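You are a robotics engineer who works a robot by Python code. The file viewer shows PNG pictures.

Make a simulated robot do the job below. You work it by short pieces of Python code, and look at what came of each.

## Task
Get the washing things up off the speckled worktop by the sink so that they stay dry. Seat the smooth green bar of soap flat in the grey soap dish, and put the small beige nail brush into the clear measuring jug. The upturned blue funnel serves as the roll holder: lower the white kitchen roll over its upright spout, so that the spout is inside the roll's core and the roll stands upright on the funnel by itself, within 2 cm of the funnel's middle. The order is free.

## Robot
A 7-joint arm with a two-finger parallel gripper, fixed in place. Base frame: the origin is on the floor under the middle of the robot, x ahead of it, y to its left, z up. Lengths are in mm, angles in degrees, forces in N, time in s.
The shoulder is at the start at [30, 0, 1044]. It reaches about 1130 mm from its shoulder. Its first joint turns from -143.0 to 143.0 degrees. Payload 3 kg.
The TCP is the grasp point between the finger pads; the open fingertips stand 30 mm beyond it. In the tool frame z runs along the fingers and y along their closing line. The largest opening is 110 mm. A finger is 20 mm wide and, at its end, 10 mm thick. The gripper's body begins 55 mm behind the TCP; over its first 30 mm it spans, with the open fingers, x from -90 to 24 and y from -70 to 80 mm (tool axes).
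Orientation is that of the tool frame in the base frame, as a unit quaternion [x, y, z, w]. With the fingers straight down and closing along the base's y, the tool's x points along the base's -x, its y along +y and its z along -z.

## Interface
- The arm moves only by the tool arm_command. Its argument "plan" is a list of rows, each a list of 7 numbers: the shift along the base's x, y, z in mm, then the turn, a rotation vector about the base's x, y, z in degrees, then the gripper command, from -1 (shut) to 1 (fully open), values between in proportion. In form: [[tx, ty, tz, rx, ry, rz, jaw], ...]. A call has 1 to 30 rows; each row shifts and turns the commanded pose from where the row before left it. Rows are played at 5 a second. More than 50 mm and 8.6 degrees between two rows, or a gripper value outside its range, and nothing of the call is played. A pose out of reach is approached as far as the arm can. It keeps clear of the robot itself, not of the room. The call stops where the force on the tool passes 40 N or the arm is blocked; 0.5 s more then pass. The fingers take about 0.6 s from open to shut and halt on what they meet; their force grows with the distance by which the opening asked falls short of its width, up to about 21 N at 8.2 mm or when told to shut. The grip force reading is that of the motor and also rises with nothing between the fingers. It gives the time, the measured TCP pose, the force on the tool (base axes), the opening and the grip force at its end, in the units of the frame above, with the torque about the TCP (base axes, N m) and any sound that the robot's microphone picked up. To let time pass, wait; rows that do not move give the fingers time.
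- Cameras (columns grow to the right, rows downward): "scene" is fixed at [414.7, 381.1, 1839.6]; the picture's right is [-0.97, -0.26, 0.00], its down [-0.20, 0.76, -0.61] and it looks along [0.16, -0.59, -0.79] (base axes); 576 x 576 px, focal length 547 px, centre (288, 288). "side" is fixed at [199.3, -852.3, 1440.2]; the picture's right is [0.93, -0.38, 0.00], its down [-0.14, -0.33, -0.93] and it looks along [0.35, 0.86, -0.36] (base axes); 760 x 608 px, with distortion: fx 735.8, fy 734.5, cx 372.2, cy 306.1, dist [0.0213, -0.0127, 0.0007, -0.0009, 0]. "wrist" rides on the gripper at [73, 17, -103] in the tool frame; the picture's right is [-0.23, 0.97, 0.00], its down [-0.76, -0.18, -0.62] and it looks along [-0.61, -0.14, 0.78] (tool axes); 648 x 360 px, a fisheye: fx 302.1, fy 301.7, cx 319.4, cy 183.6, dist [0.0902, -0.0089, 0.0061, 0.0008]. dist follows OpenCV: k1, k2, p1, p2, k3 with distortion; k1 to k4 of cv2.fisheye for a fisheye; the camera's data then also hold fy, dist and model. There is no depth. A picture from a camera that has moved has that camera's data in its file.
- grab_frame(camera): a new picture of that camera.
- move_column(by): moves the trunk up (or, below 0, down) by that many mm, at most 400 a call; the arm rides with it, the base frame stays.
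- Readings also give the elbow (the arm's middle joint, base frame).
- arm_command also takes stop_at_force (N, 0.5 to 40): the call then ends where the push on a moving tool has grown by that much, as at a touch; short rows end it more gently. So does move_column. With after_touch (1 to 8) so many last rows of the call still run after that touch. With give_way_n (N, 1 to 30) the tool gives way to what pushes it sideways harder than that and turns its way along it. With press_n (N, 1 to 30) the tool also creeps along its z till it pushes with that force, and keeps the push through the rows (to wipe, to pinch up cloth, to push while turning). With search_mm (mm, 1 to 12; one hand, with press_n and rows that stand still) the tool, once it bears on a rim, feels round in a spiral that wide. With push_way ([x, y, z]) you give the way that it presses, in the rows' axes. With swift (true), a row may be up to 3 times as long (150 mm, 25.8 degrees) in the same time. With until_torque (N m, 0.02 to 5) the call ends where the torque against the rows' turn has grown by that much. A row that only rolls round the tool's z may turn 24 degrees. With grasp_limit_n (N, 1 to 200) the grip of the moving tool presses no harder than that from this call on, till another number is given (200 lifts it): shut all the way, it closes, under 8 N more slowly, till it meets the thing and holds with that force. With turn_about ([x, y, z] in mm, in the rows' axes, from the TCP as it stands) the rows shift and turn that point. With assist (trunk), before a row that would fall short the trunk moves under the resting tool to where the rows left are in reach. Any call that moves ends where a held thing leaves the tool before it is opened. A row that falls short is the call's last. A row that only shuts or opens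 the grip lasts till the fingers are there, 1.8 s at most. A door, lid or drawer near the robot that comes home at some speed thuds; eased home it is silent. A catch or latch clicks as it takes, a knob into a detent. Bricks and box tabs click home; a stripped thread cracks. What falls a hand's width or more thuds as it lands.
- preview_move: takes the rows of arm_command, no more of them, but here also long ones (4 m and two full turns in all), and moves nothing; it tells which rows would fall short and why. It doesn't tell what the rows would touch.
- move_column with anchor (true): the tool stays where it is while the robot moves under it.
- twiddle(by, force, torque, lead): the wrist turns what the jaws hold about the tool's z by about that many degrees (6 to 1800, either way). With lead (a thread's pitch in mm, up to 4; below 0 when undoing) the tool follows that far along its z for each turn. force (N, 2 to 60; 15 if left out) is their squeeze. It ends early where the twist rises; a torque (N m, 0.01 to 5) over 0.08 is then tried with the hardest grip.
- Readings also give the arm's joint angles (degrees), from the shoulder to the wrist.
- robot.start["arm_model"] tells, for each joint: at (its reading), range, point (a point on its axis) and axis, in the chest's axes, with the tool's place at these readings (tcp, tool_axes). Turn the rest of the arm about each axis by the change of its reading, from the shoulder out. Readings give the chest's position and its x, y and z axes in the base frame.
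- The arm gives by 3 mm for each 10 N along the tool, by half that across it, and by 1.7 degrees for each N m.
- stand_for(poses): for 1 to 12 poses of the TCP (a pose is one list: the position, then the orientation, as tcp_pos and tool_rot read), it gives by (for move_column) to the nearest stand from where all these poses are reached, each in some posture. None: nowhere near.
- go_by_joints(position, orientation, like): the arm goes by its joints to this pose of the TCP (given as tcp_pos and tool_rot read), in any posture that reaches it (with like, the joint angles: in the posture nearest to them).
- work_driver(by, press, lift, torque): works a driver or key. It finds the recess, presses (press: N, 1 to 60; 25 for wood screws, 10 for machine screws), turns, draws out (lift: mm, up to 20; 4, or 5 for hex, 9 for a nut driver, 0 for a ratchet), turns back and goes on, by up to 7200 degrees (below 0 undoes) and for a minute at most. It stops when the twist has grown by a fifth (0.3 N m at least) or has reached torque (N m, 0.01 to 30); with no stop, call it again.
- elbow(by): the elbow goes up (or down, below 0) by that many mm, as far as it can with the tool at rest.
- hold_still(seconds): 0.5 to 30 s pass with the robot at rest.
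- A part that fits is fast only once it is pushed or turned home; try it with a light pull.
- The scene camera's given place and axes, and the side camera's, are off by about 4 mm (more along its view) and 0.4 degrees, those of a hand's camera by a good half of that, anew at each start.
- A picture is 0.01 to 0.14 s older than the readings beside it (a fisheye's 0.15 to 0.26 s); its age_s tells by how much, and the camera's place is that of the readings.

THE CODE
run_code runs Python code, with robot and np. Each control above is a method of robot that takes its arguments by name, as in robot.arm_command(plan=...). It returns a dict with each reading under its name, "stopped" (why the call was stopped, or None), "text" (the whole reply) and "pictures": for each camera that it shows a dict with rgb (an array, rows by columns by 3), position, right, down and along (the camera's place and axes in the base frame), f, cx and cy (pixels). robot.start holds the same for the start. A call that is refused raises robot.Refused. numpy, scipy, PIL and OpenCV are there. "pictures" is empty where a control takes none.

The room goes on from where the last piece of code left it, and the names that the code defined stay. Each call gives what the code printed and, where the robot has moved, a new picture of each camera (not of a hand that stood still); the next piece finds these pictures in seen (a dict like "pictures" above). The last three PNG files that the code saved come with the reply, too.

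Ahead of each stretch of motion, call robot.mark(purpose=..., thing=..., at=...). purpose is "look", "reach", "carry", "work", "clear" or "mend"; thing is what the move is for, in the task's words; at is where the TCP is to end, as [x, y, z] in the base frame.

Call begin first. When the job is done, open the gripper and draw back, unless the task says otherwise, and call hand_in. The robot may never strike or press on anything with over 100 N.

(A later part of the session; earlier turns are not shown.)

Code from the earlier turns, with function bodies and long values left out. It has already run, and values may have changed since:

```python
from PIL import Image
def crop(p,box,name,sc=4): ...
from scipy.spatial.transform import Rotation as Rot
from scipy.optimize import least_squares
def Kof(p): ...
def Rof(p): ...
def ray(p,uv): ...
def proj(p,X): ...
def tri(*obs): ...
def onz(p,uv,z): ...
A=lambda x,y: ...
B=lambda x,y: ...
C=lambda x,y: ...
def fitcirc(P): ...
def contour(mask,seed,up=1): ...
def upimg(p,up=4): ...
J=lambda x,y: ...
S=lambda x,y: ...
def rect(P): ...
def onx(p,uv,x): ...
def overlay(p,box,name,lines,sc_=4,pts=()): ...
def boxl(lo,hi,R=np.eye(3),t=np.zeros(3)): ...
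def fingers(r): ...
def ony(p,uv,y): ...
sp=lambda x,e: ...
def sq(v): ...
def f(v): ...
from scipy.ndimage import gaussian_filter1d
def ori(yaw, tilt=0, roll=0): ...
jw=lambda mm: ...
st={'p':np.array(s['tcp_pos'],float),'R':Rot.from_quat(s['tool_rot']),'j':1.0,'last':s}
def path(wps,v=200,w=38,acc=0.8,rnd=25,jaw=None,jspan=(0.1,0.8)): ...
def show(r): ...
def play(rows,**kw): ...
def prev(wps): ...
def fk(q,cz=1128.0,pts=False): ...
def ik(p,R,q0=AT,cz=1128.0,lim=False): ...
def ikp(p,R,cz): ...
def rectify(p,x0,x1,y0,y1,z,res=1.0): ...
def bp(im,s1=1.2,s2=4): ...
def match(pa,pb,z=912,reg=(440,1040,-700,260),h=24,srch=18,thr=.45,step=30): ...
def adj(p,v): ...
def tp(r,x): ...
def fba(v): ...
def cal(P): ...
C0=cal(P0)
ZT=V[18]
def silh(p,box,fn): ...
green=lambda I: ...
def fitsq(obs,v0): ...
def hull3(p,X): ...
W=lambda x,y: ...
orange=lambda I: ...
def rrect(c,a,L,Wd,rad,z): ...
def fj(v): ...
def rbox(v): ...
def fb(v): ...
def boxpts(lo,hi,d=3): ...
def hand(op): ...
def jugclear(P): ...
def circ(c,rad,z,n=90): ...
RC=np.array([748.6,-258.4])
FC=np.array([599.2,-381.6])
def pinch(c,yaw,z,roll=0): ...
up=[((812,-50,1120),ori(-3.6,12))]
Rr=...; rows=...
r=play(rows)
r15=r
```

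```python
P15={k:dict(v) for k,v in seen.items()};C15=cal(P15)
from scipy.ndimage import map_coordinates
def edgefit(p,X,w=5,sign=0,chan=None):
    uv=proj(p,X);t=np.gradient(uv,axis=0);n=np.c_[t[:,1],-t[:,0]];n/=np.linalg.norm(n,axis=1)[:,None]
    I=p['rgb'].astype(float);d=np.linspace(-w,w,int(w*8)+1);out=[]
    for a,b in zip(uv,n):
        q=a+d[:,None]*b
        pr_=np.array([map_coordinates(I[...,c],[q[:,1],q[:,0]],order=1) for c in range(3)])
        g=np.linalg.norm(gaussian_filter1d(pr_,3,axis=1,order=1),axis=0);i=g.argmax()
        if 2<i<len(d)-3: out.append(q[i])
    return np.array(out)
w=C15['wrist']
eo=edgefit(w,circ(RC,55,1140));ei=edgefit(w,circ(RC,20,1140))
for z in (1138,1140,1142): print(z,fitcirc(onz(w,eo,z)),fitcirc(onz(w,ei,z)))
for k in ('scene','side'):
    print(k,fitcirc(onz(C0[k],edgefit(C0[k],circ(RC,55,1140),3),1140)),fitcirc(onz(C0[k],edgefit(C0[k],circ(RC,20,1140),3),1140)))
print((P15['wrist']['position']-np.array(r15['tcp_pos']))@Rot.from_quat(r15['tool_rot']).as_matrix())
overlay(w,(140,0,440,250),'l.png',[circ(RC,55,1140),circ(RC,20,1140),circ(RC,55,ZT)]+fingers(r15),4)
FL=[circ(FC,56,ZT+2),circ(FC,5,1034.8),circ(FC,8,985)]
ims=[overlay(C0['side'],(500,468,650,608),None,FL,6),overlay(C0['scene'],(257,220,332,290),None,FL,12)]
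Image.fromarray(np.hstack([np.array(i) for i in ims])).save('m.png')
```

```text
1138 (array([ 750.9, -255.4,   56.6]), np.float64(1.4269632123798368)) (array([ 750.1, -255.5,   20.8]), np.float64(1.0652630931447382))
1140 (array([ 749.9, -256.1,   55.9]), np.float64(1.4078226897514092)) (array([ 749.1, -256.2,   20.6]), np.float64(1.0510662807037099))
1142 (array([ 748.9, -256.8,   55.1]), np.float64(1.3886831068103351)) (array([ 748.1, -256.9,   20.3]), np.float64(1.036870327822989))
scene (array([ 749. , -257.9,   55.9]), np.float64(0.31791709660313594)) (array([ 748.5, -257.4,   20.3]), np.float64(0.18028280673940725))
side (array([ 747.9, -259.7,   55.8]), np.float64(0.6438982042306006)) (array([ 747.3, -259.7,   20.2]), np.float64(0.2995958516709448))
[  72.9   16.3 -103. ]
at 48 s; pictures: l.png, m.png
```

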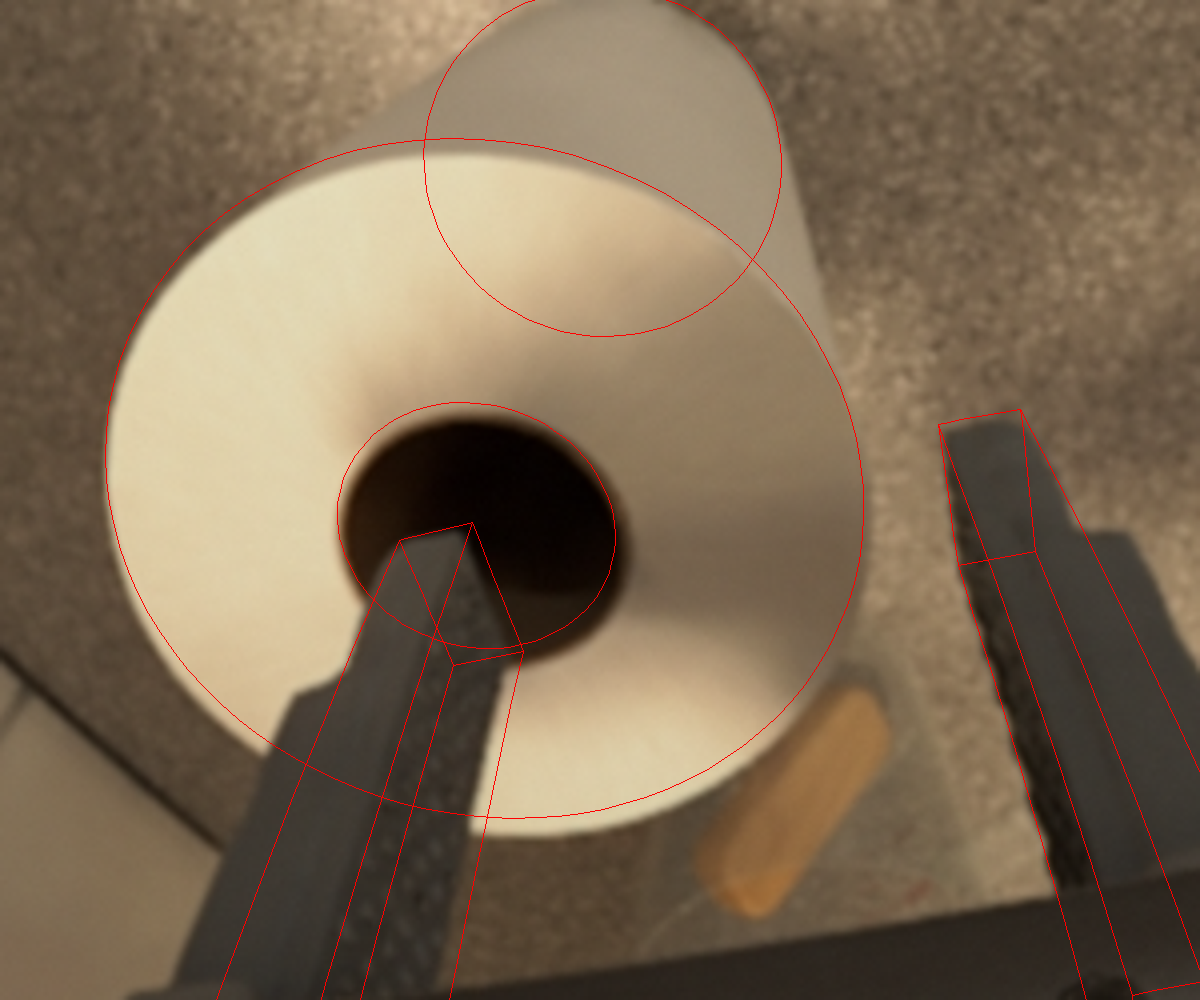

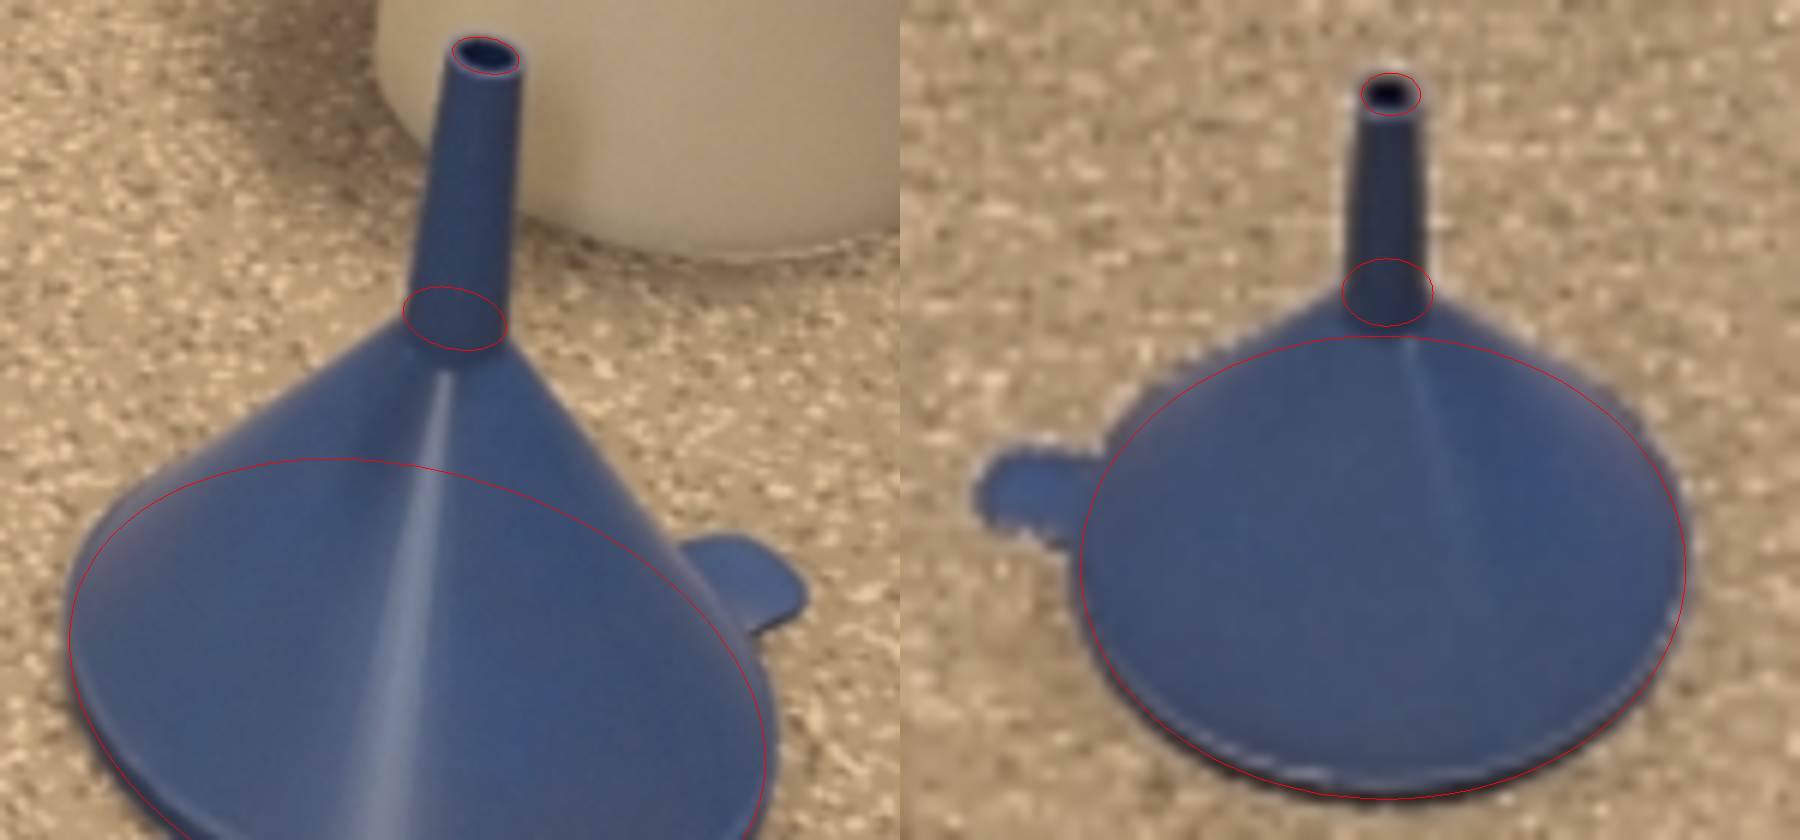

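```python
robot.mark(purpose="reach",thing="white kitchen roll",at=[714,-245.3,1120])
rows,Z=path([((714.0,-245.3,1120),Rr)],v=90,acc=.6)
r=play(rows)
if not r['stopped'] and np.linalg.norm(r['ft_force'])<2.5:
    r=play([[0,0,0,0,0,0,-1]],grasp_limit_n=20)
r16=r
```

```text
t 50.2 pos [ 713.9 -246.  1121. ] cmd [ 714.  -245.3 1120. ] rot err [ 0.2  0.3 -0.2] F [0.4, -0.8, -0.3] T [0.02, 0.01, 0.0] open 58.0 gf 0.0 stop None
t 51.2 pos [ 714.  -245.5 1120.8] cmd [ 714.  -245.3 1120. ] rot err [ 0.   0.2 -0.1] F [-0.7, 1.3, 0.1] T [0.11, 0.04, 0.02] open 31.2 gf 21.6 stop None
at 51 s; pictures: scene, wrist, side
```

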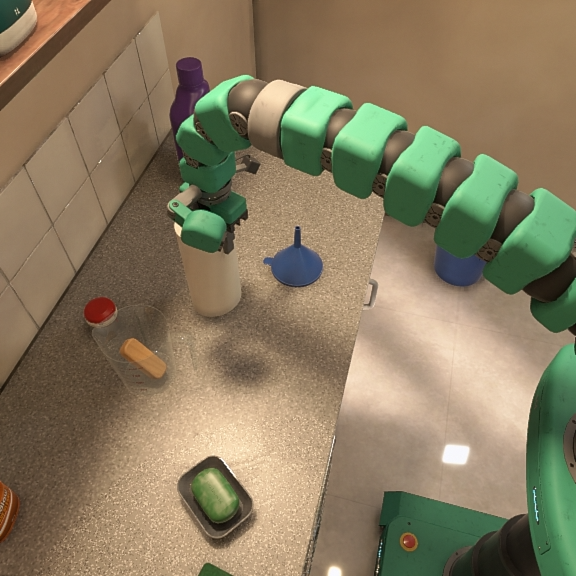

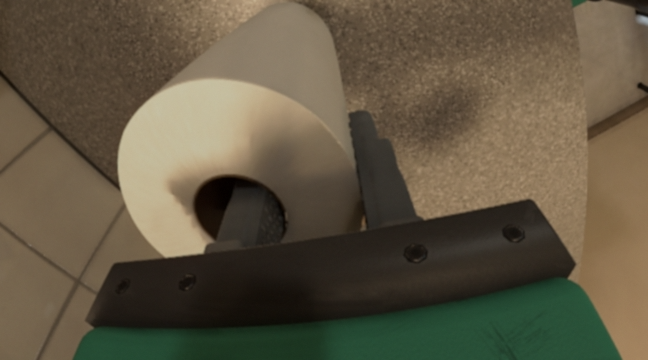

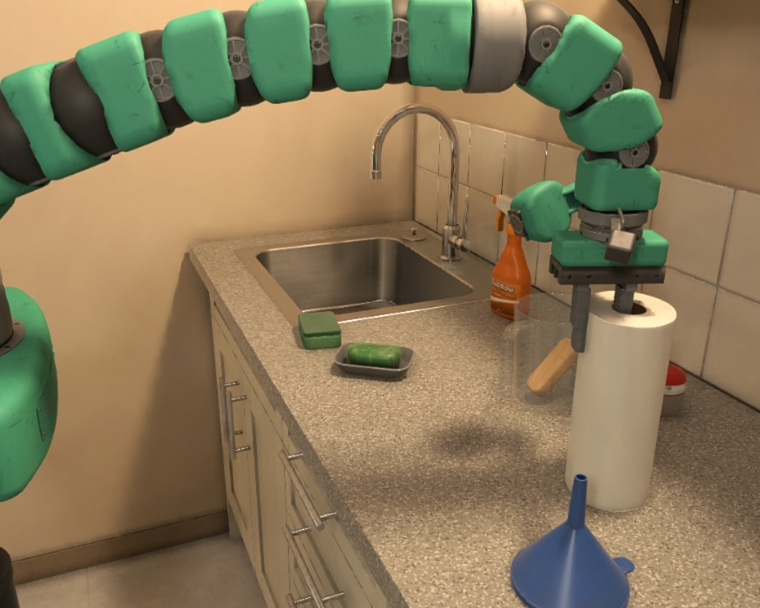

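```python
P16={k:dict(v) for k,v in seen.items()};C16=cal(P16)
r=play([[0,0,0,0,0,0,-1]]*2,grasp_limit_n=8); r17=r; print(r['text'])
```

```text
t 51.9 pos [ 714.  -245.9 1120.9] cmd [ 714.  -245.3 1120. ] rot err [ 0.1  0.3 -0.1] F [-0.2, 0.1, 0.4] T [0.0, -0.03, 0.04] open 30.4 gf 9.2 stop None
time: 51.9
tcp_pos: [714.0, -245.9, 1120.9]
tool_rot: [-0.573, 0.82, 0.002, -0.002]
ft_force: [-0.2, 0.1, 0.4]
mean force: [0.04, 0.39, 0.28]
torque: [0.0, -0.03, 0.04]
opening: 30.4
gripper_force: 9.2
joint angles: [28.2, 23.3, -5.7, 5.2, 3.8, 29.7, -87.4]
elbow: [491.8, -176.2, 1422.5]
joints allow a turn about the tool's z of: [270.0, -90.0]
trunk travel left (down, up): [-489.0, 1.0]
chest position: [1.4, 0.9, 1194.7]
chest axes: [[1.0, 0.0, -0.0008], [0.0, 1.0, 0.0001], [0.0008, -0.0001, 1.0]]
at 52 s; pictures: scene, wrist, side
```

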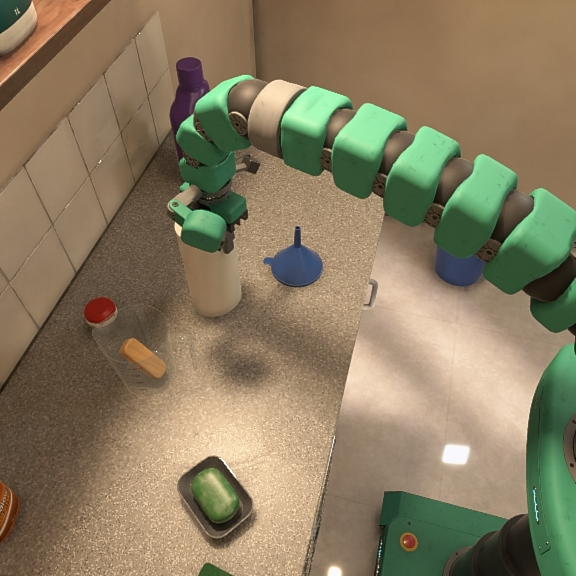

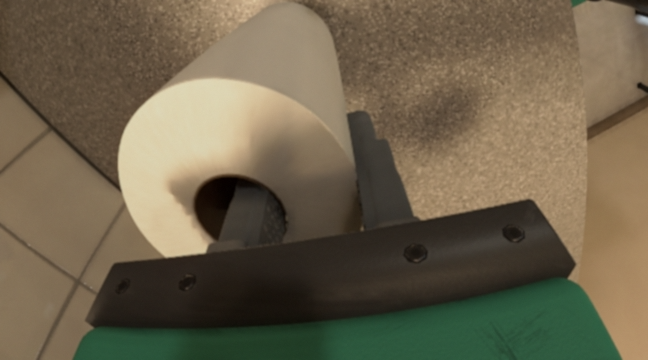

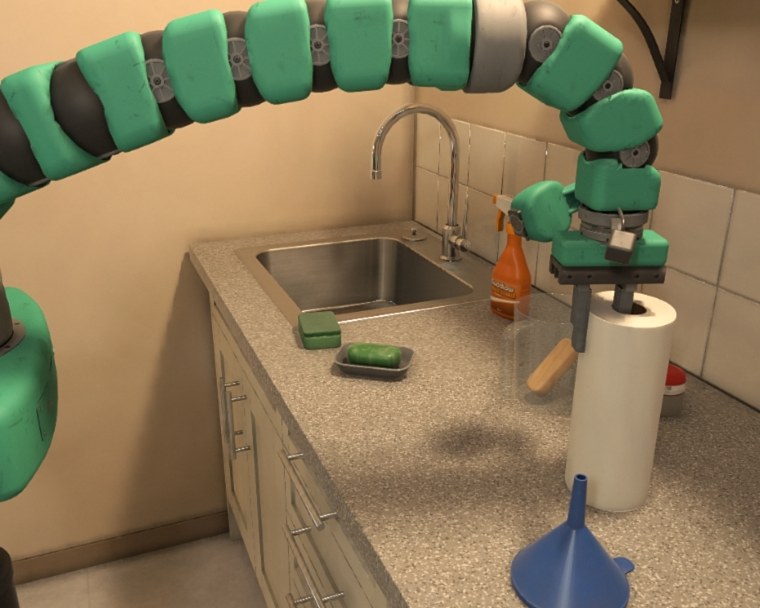

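```python
P17={k:dict(v) for k,v in seen.items()};C17=cal(P17)
def ell(c,a,b,yaw,z,n=90,t0=0,t1=360):
    t=np.radians(np.linspace(t0,t1,n));R=ori(yaw)
    return R.apply(np.c_[a*np.cos(t),b*np.sin(t),np.zeros(n)])+[c[0],c[1],z]
def fitell(P,yaw,v0):
    R=ori(yaw)
    def f(v):
        q=R.inv().apply(P-[v[0],v[1],0]);return (np.hypot(q[:,0]/v[2],q[:,1]/v[3])-1)*(v[2]+v[3])/2
    r=least_squares(f,v0,loss='cauchy',f_scale=.5);return r.x,round(float(np.median(np.abs(r.fun))),2)
c0=(746.5,-257)
w=C17['wrist']
e=edgefit(w,ell(c0,56,46,70,1140.5,90,-115,95),8);ft=fitell(onz(w,e,1140.5),70,[*c0,56,46]);print('wrist top',ft)
e=edgefit(w,ell(c0,20,17,70,1140.5,60,-130,100),6);fi=fitell(onz(w,e,1140.5),70,[*c0,20,17]);print('wrist core',fi)
c1_=ft[0][:2];a_,b_=ft[0][2:]
L=[ell(c1_,a_,b_,70,1140.5),ell(fi[0][:2],*fi[0][2:],70,1140.5),ell(c1_,a_,b_,70,ZT)]
overlay(w,(100,0,440,270),'n.png',L,4)
ims=[overlay(C17['side'],(545,275,700,525),None,L,4),overlay(C17['scene'],(160,200,260,325),None,L,8)]
Image.fromarray(np.hstack([np.array(i) for i in ims])).save('o.png')
print(Rr.inv().apply(np.r_[c1_,1140.5]-np.array(r17['tcp_pos'])))
```

```text
wrist top (array([ 746.7, -253.6,   59.2,   46.5]), 0.37)
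wrist core (array([ 744.7, -257.5,   20.9,   16.4]), 0.12)
[ -3.9 -33.3 -19.6]
at 52 s; pictures: n.png, o.png
```

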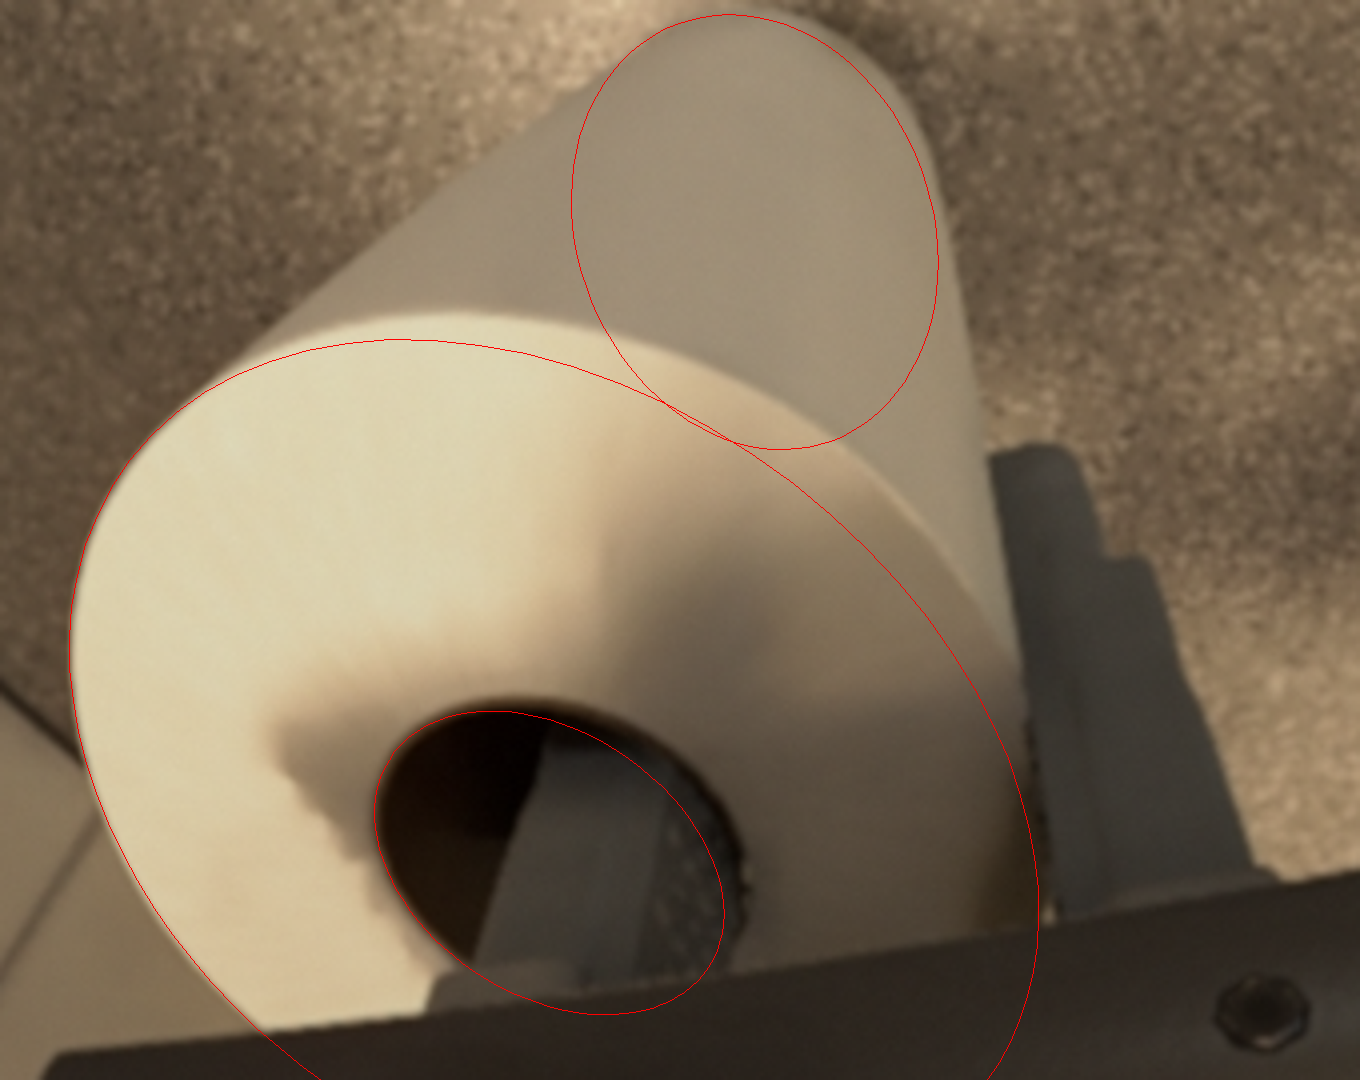

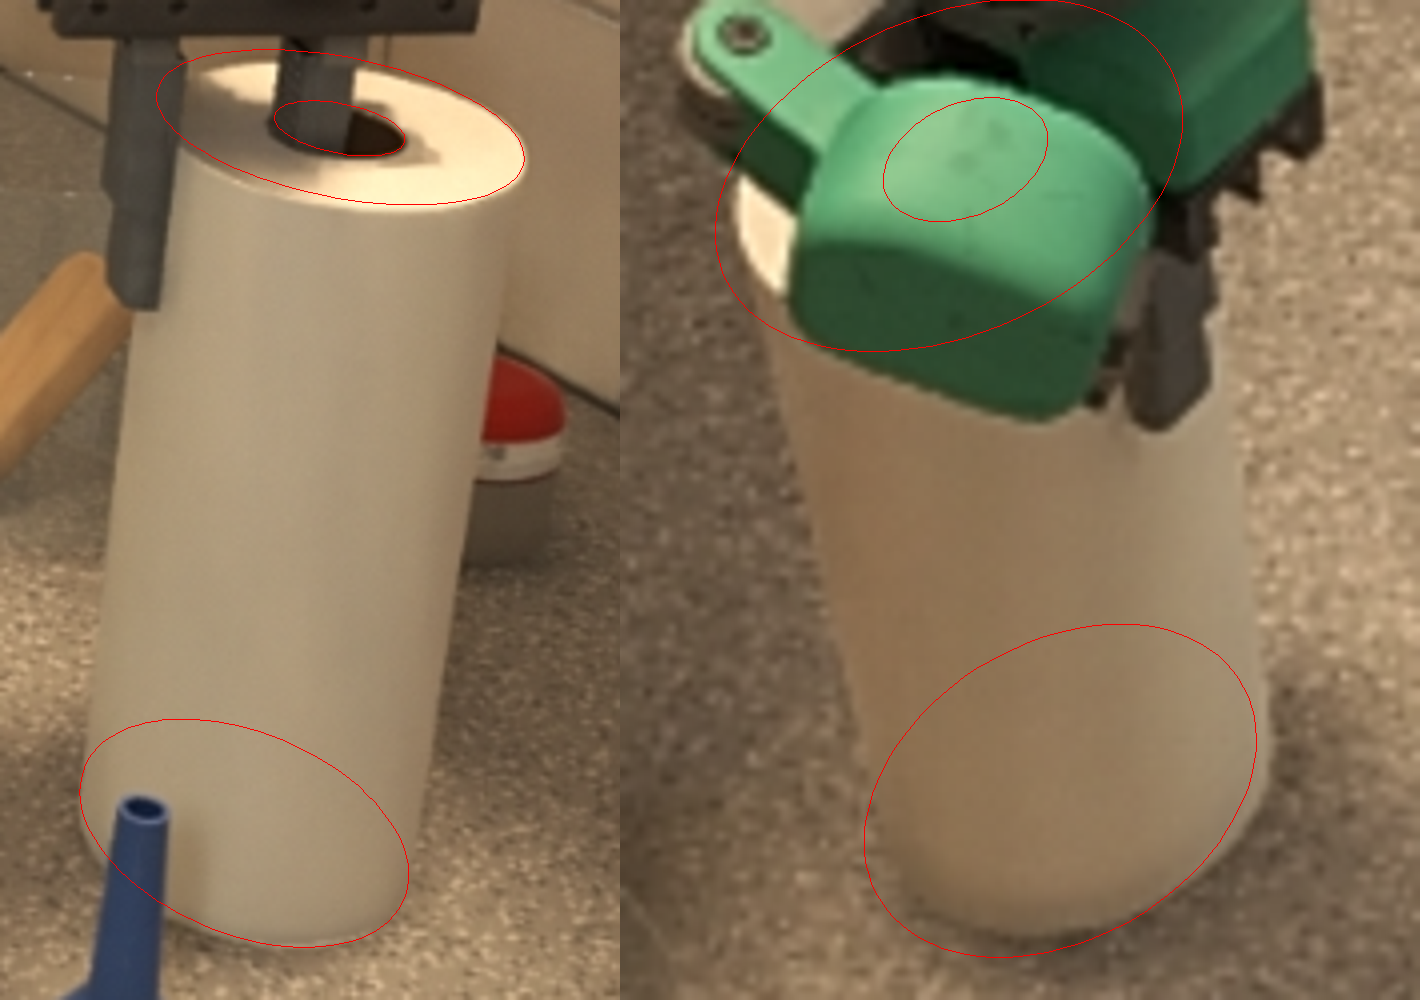

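```python
def fitell2(P,v0):
    def f(v):
        q=ori(v[4]).inv().apply(P-[v[0],v[1],0]);return (np.hypot(q[:,0]/v[2],q[:,1]/v[3])-1)*(v[2]+v[3])/2
    r=least_squares(f,v0,loss='cauchy',f_scale=.5);return r.x,round(float(np.median(np.abs(r.fun))),2)
v=np.array([744,-258,56,45,50.])
for it in range(3):
    e=edgefit(w,ell(v[:2],v[2],v[3],v[4],1140.5,90,-135,50),8-2*it)
    e2=edgefit(C17['side'],ell(v[:2],v[2],v[3],v[4],1140.5,60,-150,20),3)
    e3=edgefit(C17['side'],ell(v[:2],v[2],v[3],v[4],1140.5,10,130,160),3)
    v,q=fitell2(np.vstack([onz(w,e,1140.5),onz(C17['side'],np.vstack([e2,e3]),1139.3)]),v);print(v,q)
vi=np.array([v[0],v[1],20.3,16.5,v[4]])
e=edgefit(w,ell(vi[:2],vi[2],vi[3],vi[4],1140.5,60,-150,80),5);print(fitell2(onz(w,e,1140.5),vi))
L=[ell(v[:2],v[2],v[3],v[4],1140.5),ell(v[:2],v[2]*.364,v[3]*.364,v[4],1140.5),ell(v[:2],v[2],v[3],v[4],ZT)]
overlay(w,(100,0,440,270),'n.png',L,4)
ims=[overlay(C17['side'],(545,275,700,525),None,L,4),overlay(C17['scene'],(160,200,260,325),None,L,8)]
Image.fromarray(np.hstack([np.array(i) for i in ims])).save('o.png')
print(Rr.inv().apply(np.r_[v[:2],1140.5]-np.array(r17['tcp_pos'])));vr=v
```

```text
[ 744.4 -257.5   56.1   47.3   57.9] 0.26
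[ 744.2 -257.7   55.9   47.5   59.1] 0.31
[ 744.  -257.4   55.9   47.8   60. ] 0.29
(array([ 743.4, -258.8,   20.4,   17.1,   55. ]), 0.1)
[  0.6 -32.2 -19.6]
at 52 s; pictures: n.png, o.png
```

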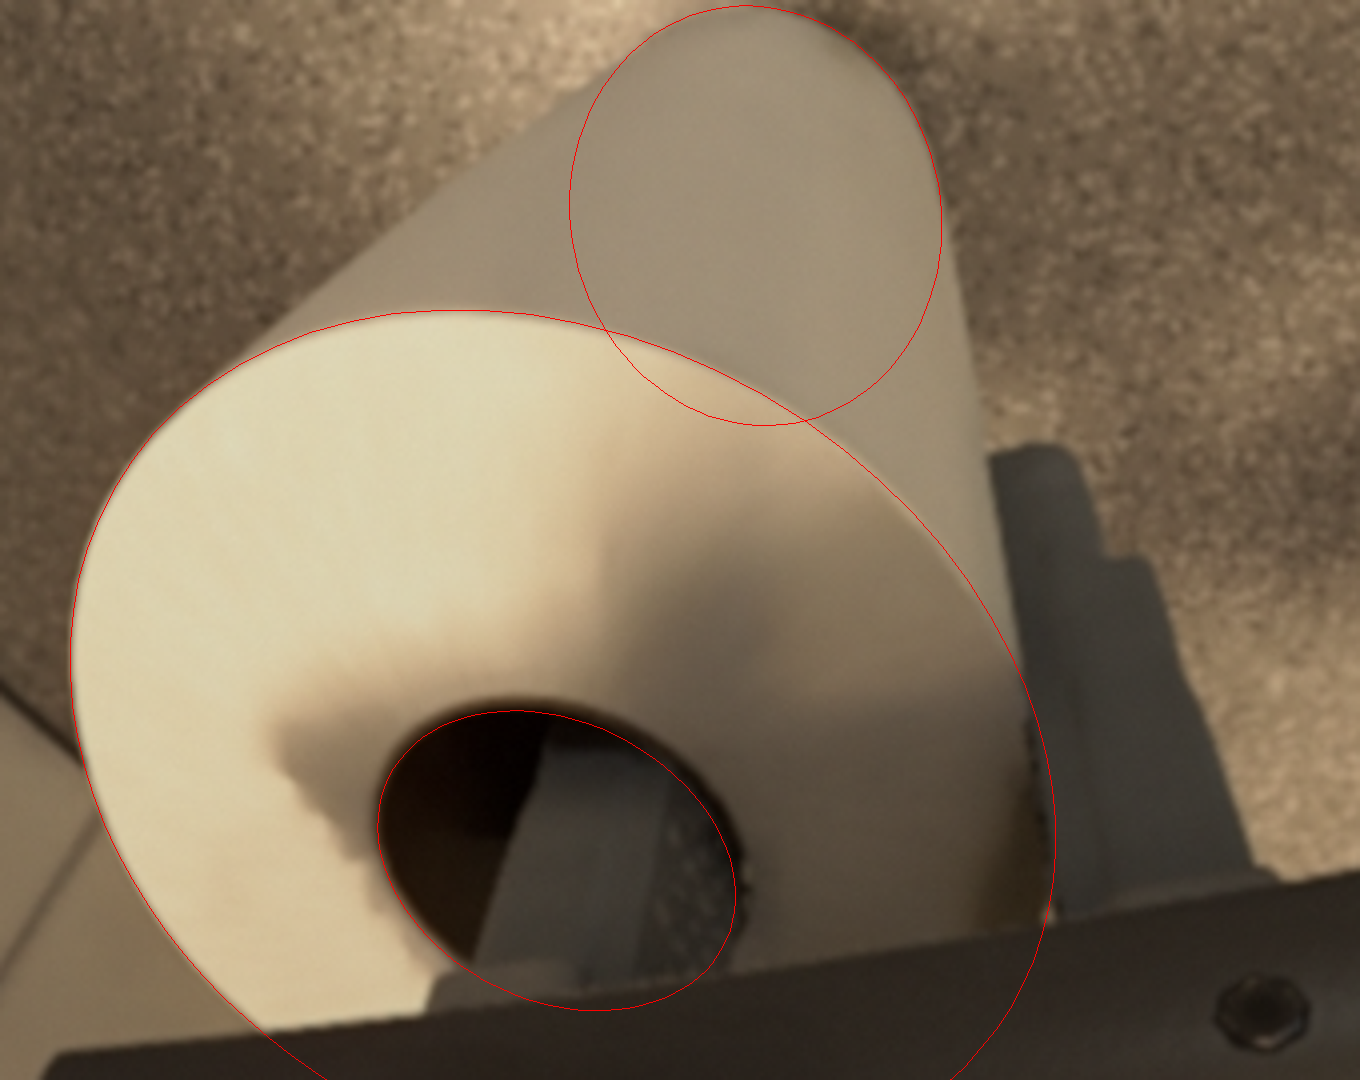

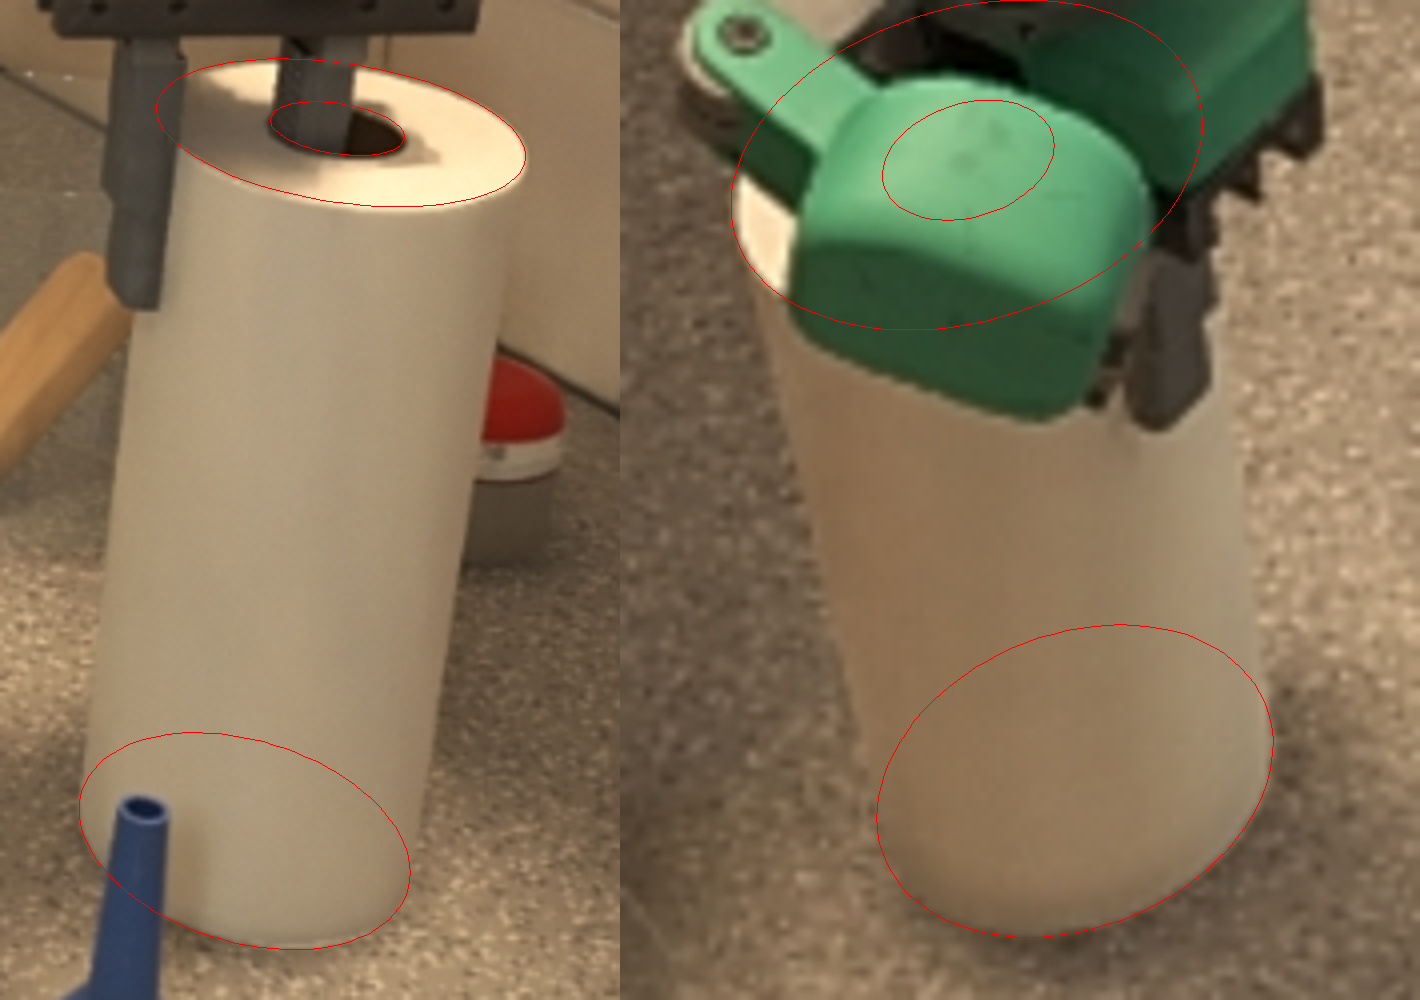

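```python
r=play([[0,0,0,0,0,0,jw(34)]]*4); r18=r; print(r['text'])
```

```text
t 52.9 pos [ 713.6 -245.6 1122. ] cmd [ 714.  -245.3 1120. ] rot err [ 0.1  0.3 -0.1] F [-0.7, 0.7, 0.0] T [0.02, -0.01, -0.02] open 34.5 gf 1.4 stop None
time: 52.9
tcp_pos: [713.6, -245.6, 1122.0]
tool_rot: [-0.573, 0.82, 0.002, -0.002]
ft_force: [-0.7, 0.7, 0.0]
mean force: [-0.29, 0.05, -0.11]
torque: [0.02, -0.01, -0.02]
opening: 34.5
gripper_force: 1.4
joint angles: [28.1, 23.3, -5.7, 5.3, 3.8, 29.7, -87.3]
elbow: [493.8, -173.1, 1419.8]
joints allow a turn about the tool's z of: [270.0, -90.0]
trunk travel left (down, up): [-489.0, 1.0]
chest position: [1.2, 1.0, 1194.7]
chest axes: [[1.0, 0.0, -0.0007], [0.0, 1.0, 0.0], [0.0007, 0.0, 1.0]]
at 53 s; pictures: scene, wrist, side
```

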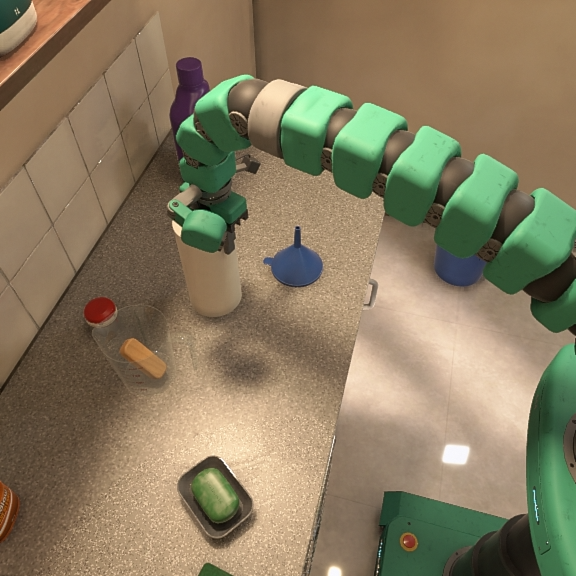

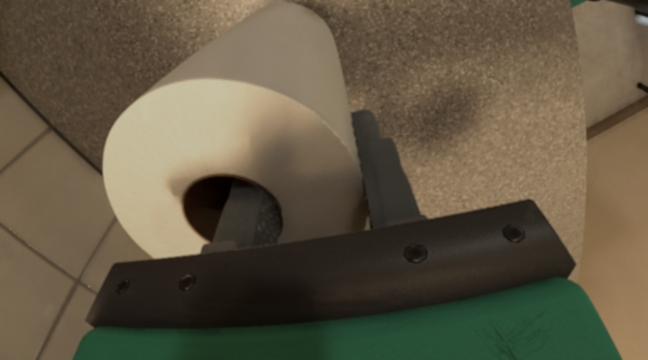

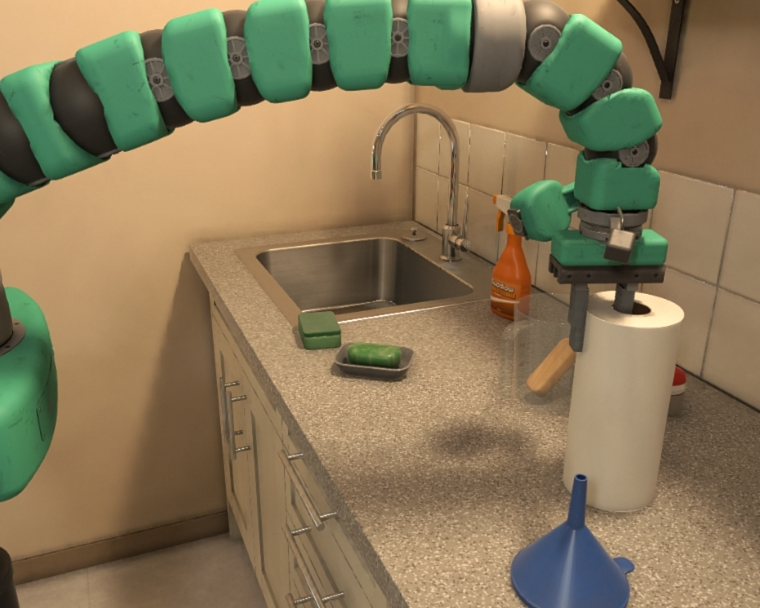

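```python
P18={k:dict(v) for k,v in seen.items()};C18=cal(P18)
Rf=ori(56);pf=np.r_[FC,0]-Rf.apply([0.8,-32,0])+[-.2,0,0]
robot.mark(purpose="carry",thing="white kitchen roll over the funnel's spout",at=[float(pf[0]),float(pf[1]),1178])
st['j']=-1
p0=st['p'].copy();mid=(p0+pf)/2
rows,Z=path([((p0[0]-3,p0[1]-2,1175),Rr,100),((mid[0],mid[1],1262),ori(63)),((pf[0],pf[1],1260),Rf)],v=120,acc=.8,rnd=18)
print(len(rows),robot.preview_move(plan=rows)['text'])
print([(round(float(np.linalg.norm((z[:3]+Rot.from_quat(z[3:]).apply([0.8,-32,0]))[:2]-FC))),round(float(z[2]-210.5))) for z in Z])
r=play([[0,0,0,0,0,0,-1]]*2+rows,grasp_limit_n=8); r19=r; print(r['text'])
```

```text
16 every row is in reach
[(191, 909), (191, 910), (190, 917), (189, 930), (187, 948), (180, 967), (166, 984), (149, 1001), (132, 1017), (114, 1033), (95, 1046), (73, 1050), (49, 1050), (25, 1050), (9, 1050), (1, 1050), (0, 1050)]
t 57.2 pos [ 572.3 -362.8 1260. ] cmd [ 572.9 -363.  1260. ] rot err [-0.1  0.1  0.1] F [0.1, 0.1, -1.3] T [0.07, 0.05, 0.01] open 32.6 gf 6.6 stop None
time: 57.2
tcp_pos: [572.3, -362.8, 1260.0]
tool_rot: [-0.47, 0.883, 0.0, -0.001]
ft_force: [0.1, 0.1, -1.3]
torque: [0.07, 0.05, 0.01]
opening: 32.6
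gripper_force: 6.6
joint angles: [34.0, 16.0, -0.1, 10.0, 0.1, 30.6, -90.0]
elbow: [377.3, -232.8, 1551.2]
joints allow a turn about the tool's z of: [260.0, -80.0]
trunk travel left (down, up): [-489.0, 1.0]
chest position: [1.2, 0.9, 1194.7]
chest axes: [[1.0, 0.0, -0.0007], [0.0, 1.0, 0.0001], [0.0007, -0.0001, 1.0]]
at 57 s; pictures: scene, wrist, side
```

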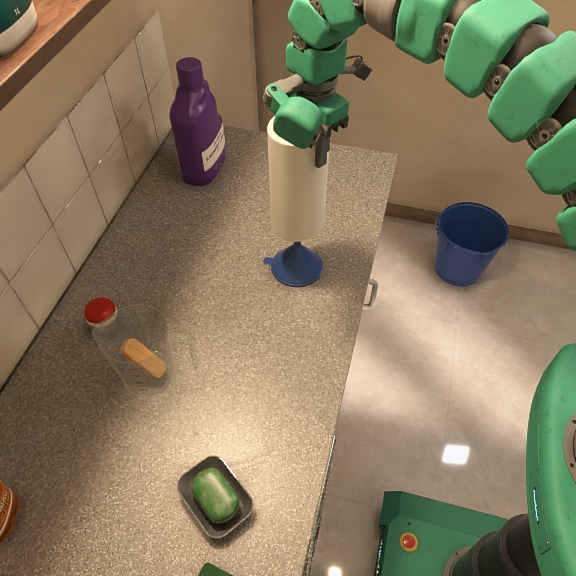

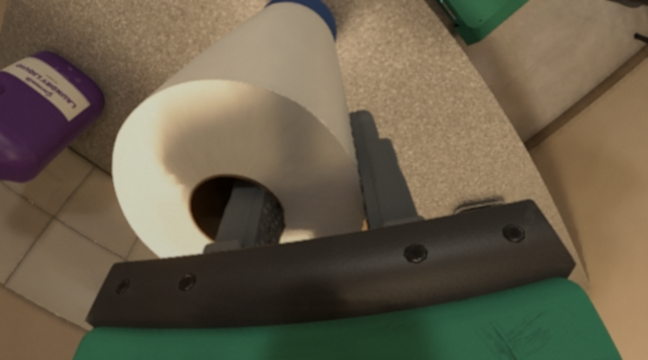

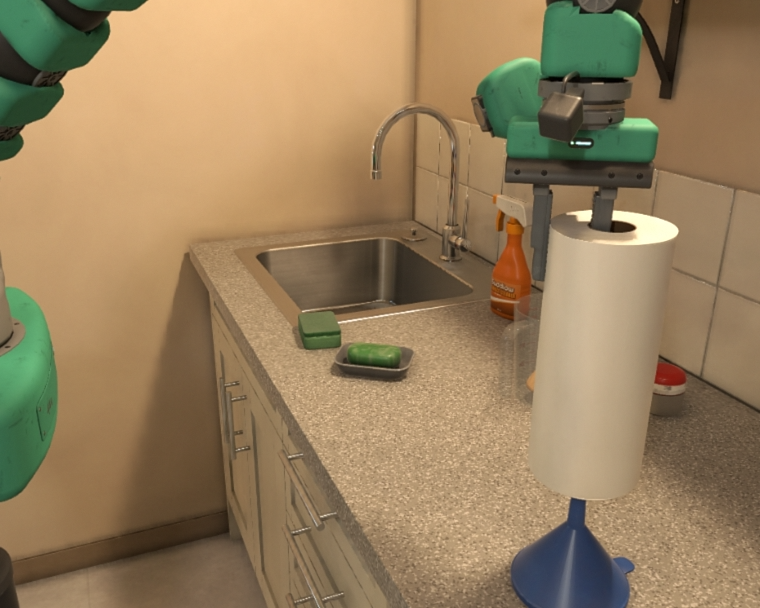

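```python
P19={k:dict(v) for k,v in seen.items()};C19=cal(P19)
def lateral(p,c,zs,rad,wd=8):
    # offsets of the two outline edges from the vertical through c, square to the view
    d=np.r_[c,0]-np.r_[p['position'][:2],0];D=np.linalg.norm(d);d/=D;n=np.array([d[1],-d[0],0]);I=p['rgb'].astype(float);out=[]
    for z in zs:
        e=[];rr=rad(z) if callable(rad) else rad
        for sg in (-1,1):
            t=sg*rr+np.linspace(-wd,wd,161);acc=0
            for dz in np.linspace(-6,6,9):
                uv=proj(p,np.r_[c,z+dz]+t[:,None]*n)
                acc=acc+np.array([map_coordinates(I[...,k],[uv[:,1],uv[:,0]],order=1) for k in range(3)])
            g=np.linalg.norm(gaussian_filter1d(acc,6,axis=1,order=1),axis=0);e.append(t[g.argmax()])
        out.append((z,(e[0]+e[1])/2,(e[1]-e[0])/2,*e))
    return n,np.array(out)
for k,zs in (('side',np.arange(1060,1220,20)),('scene',np.arange(1060,1220,20))):
    n,o=lateral(C19[k],FC,zs,51,9);print(k,n*100);print(o.T)
    n,o=lateral(C0[k],FC,(995,1010,1025),7,4);print('spout',o[:,1])
    n,o=lateral(C0[k],RC,np.arange(930,1131,25),55.5,6);print('roll at start',o[:,1])
cc=(np.array(r19['tcp_pos'])+Rf.apply([0.8,-33.6,0]))[:2];print(cc)
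L=[ell(cc,55.9,50,43,1280),ell(cc,55.9,50,43,1049),ell(cc,20.3,18.2,43,1280)]
ims=[overlay(C19['side'],(500,200,700,520),None,L,3),overlay(C19['scene'],(250,105,350,297),None,L,5),overlay(C19['wrist'],(100,0,380,320),None,L+[circ(FC,57,ZT+2)],3)]
Image.fromarray(np.hstack([np.array(i) for i in ims])).save('p.png')
```

```text
side [ 75.9 -65.1   0. ]
[[1060.  1080.  1100.  1120.  1140.  1160.  1180.  1200. ]
 [  -1.4   -2.6    0.3    0.3    0.3    0.5    0.6    0.5]
 [  52.2   53.5   50.5   50.5   50.6   50.5   50.3   50.3]
 [ -53.6  -56.1  -50.2  -50.2  -50.3  -50.   -49.8  -49.8]
 [  50.8   50.9   50.9   50.9   50.9   51.    50.9   50.8]]
spout [0.2 0.1 0. ]
roll at start [ 0.1 -0.5  0.3 -0.1  0.   0.1  0.   0.3 -0.3]
scene [-97.2 -23.6   0. ]
[[1060.  1080.  1100.  1120.  1140.  1160.  1180.  1200. ]
 [  -1.    -0.5   -0.7   -0.8   -0.6   -1.2   -0.7   -2.8]
 [  54.8   53.8   54.4   53.9   54.2   54.2   54.1   51.6]
 [ -55.7  -54.3  -55.2  -54.7  -54.8  -55.4  -54.8  -54.4]
 [  53.8   53.2   53.7   53.    53.6   52.9   53.4   48.9]]
spout [-0.4 -0.5  0.3]
roll at start [-0.6 -0.8 -0.8 -1.2  2.  -0.7 -0.7  2.5 -0.5]
[ 599.7 -382.3]
at 57 s; pictures: p.png
```

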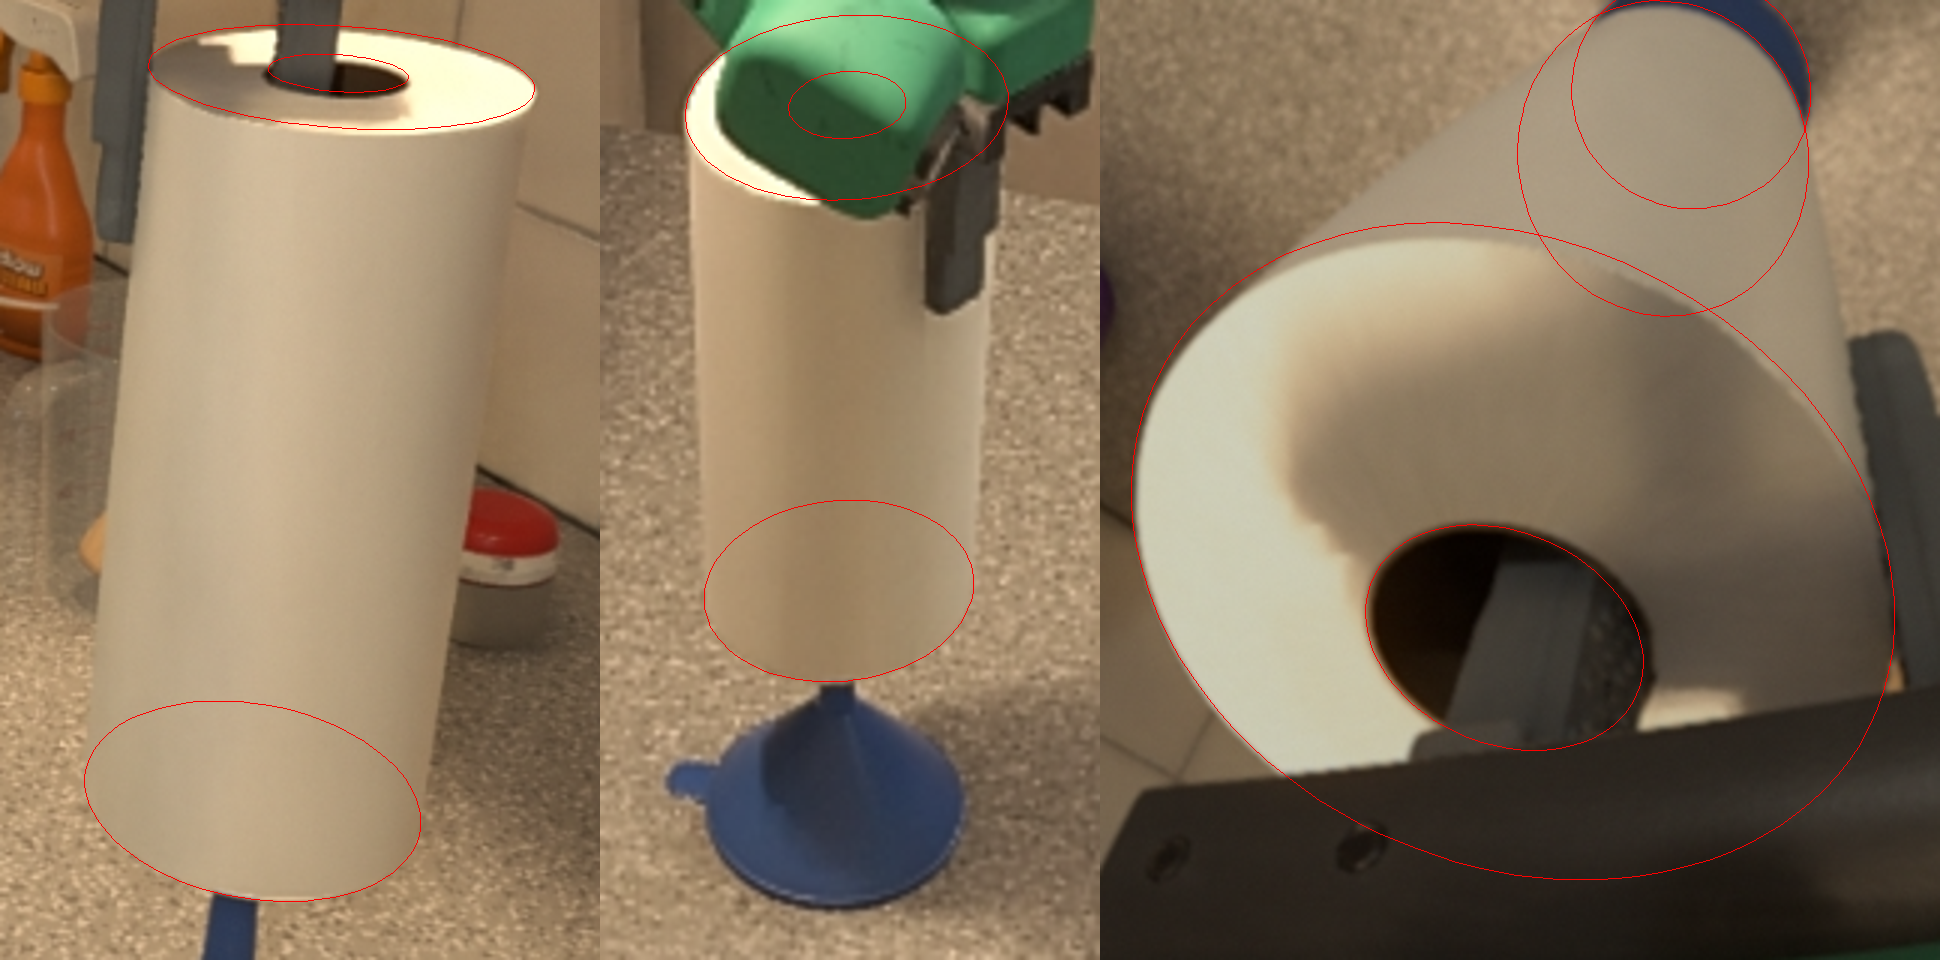

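```python
rows,Z=path([((pf[0]-.3,pf[1]+.1,1190),Rf)],v=70,acc=.6)
r=play(rows)
if not r['stopped'] and r['ft_force'][2]<0:
    r=play([[0,0,-2.5,0,0,0,-1]]*3+[[0,0,-1.2,0,0,0,-1]]*10,stop_at_force=2.0)
r20=r
```

```text
t 59.4 pos [ 574.7 -362.7 1190.8] cmd [ 572.6 -362.9 1190. ] rot err [-0.1  0.1  0.3] F [-0.4, -0.2, -2.8] T [0.01, 0.07, 0.02] open 32.6 gf 6.6 stop None
t 61.5 pos [ 573.4 -363.8 1180.4] cmd [ 572.6 -362.9 1170.5] rot err [0.  0.2 0.2] F [0.5, -0.2, -2.1] T [0.01, 0.04, 0.01] open 32.6 gf 7.9 stop stopped in row 8: the force on the tool changed by as much as was asked; the commanded pose now lies on the row's line, as far along as the tool got
at 61 s; pictures: scene, wrist, side
```

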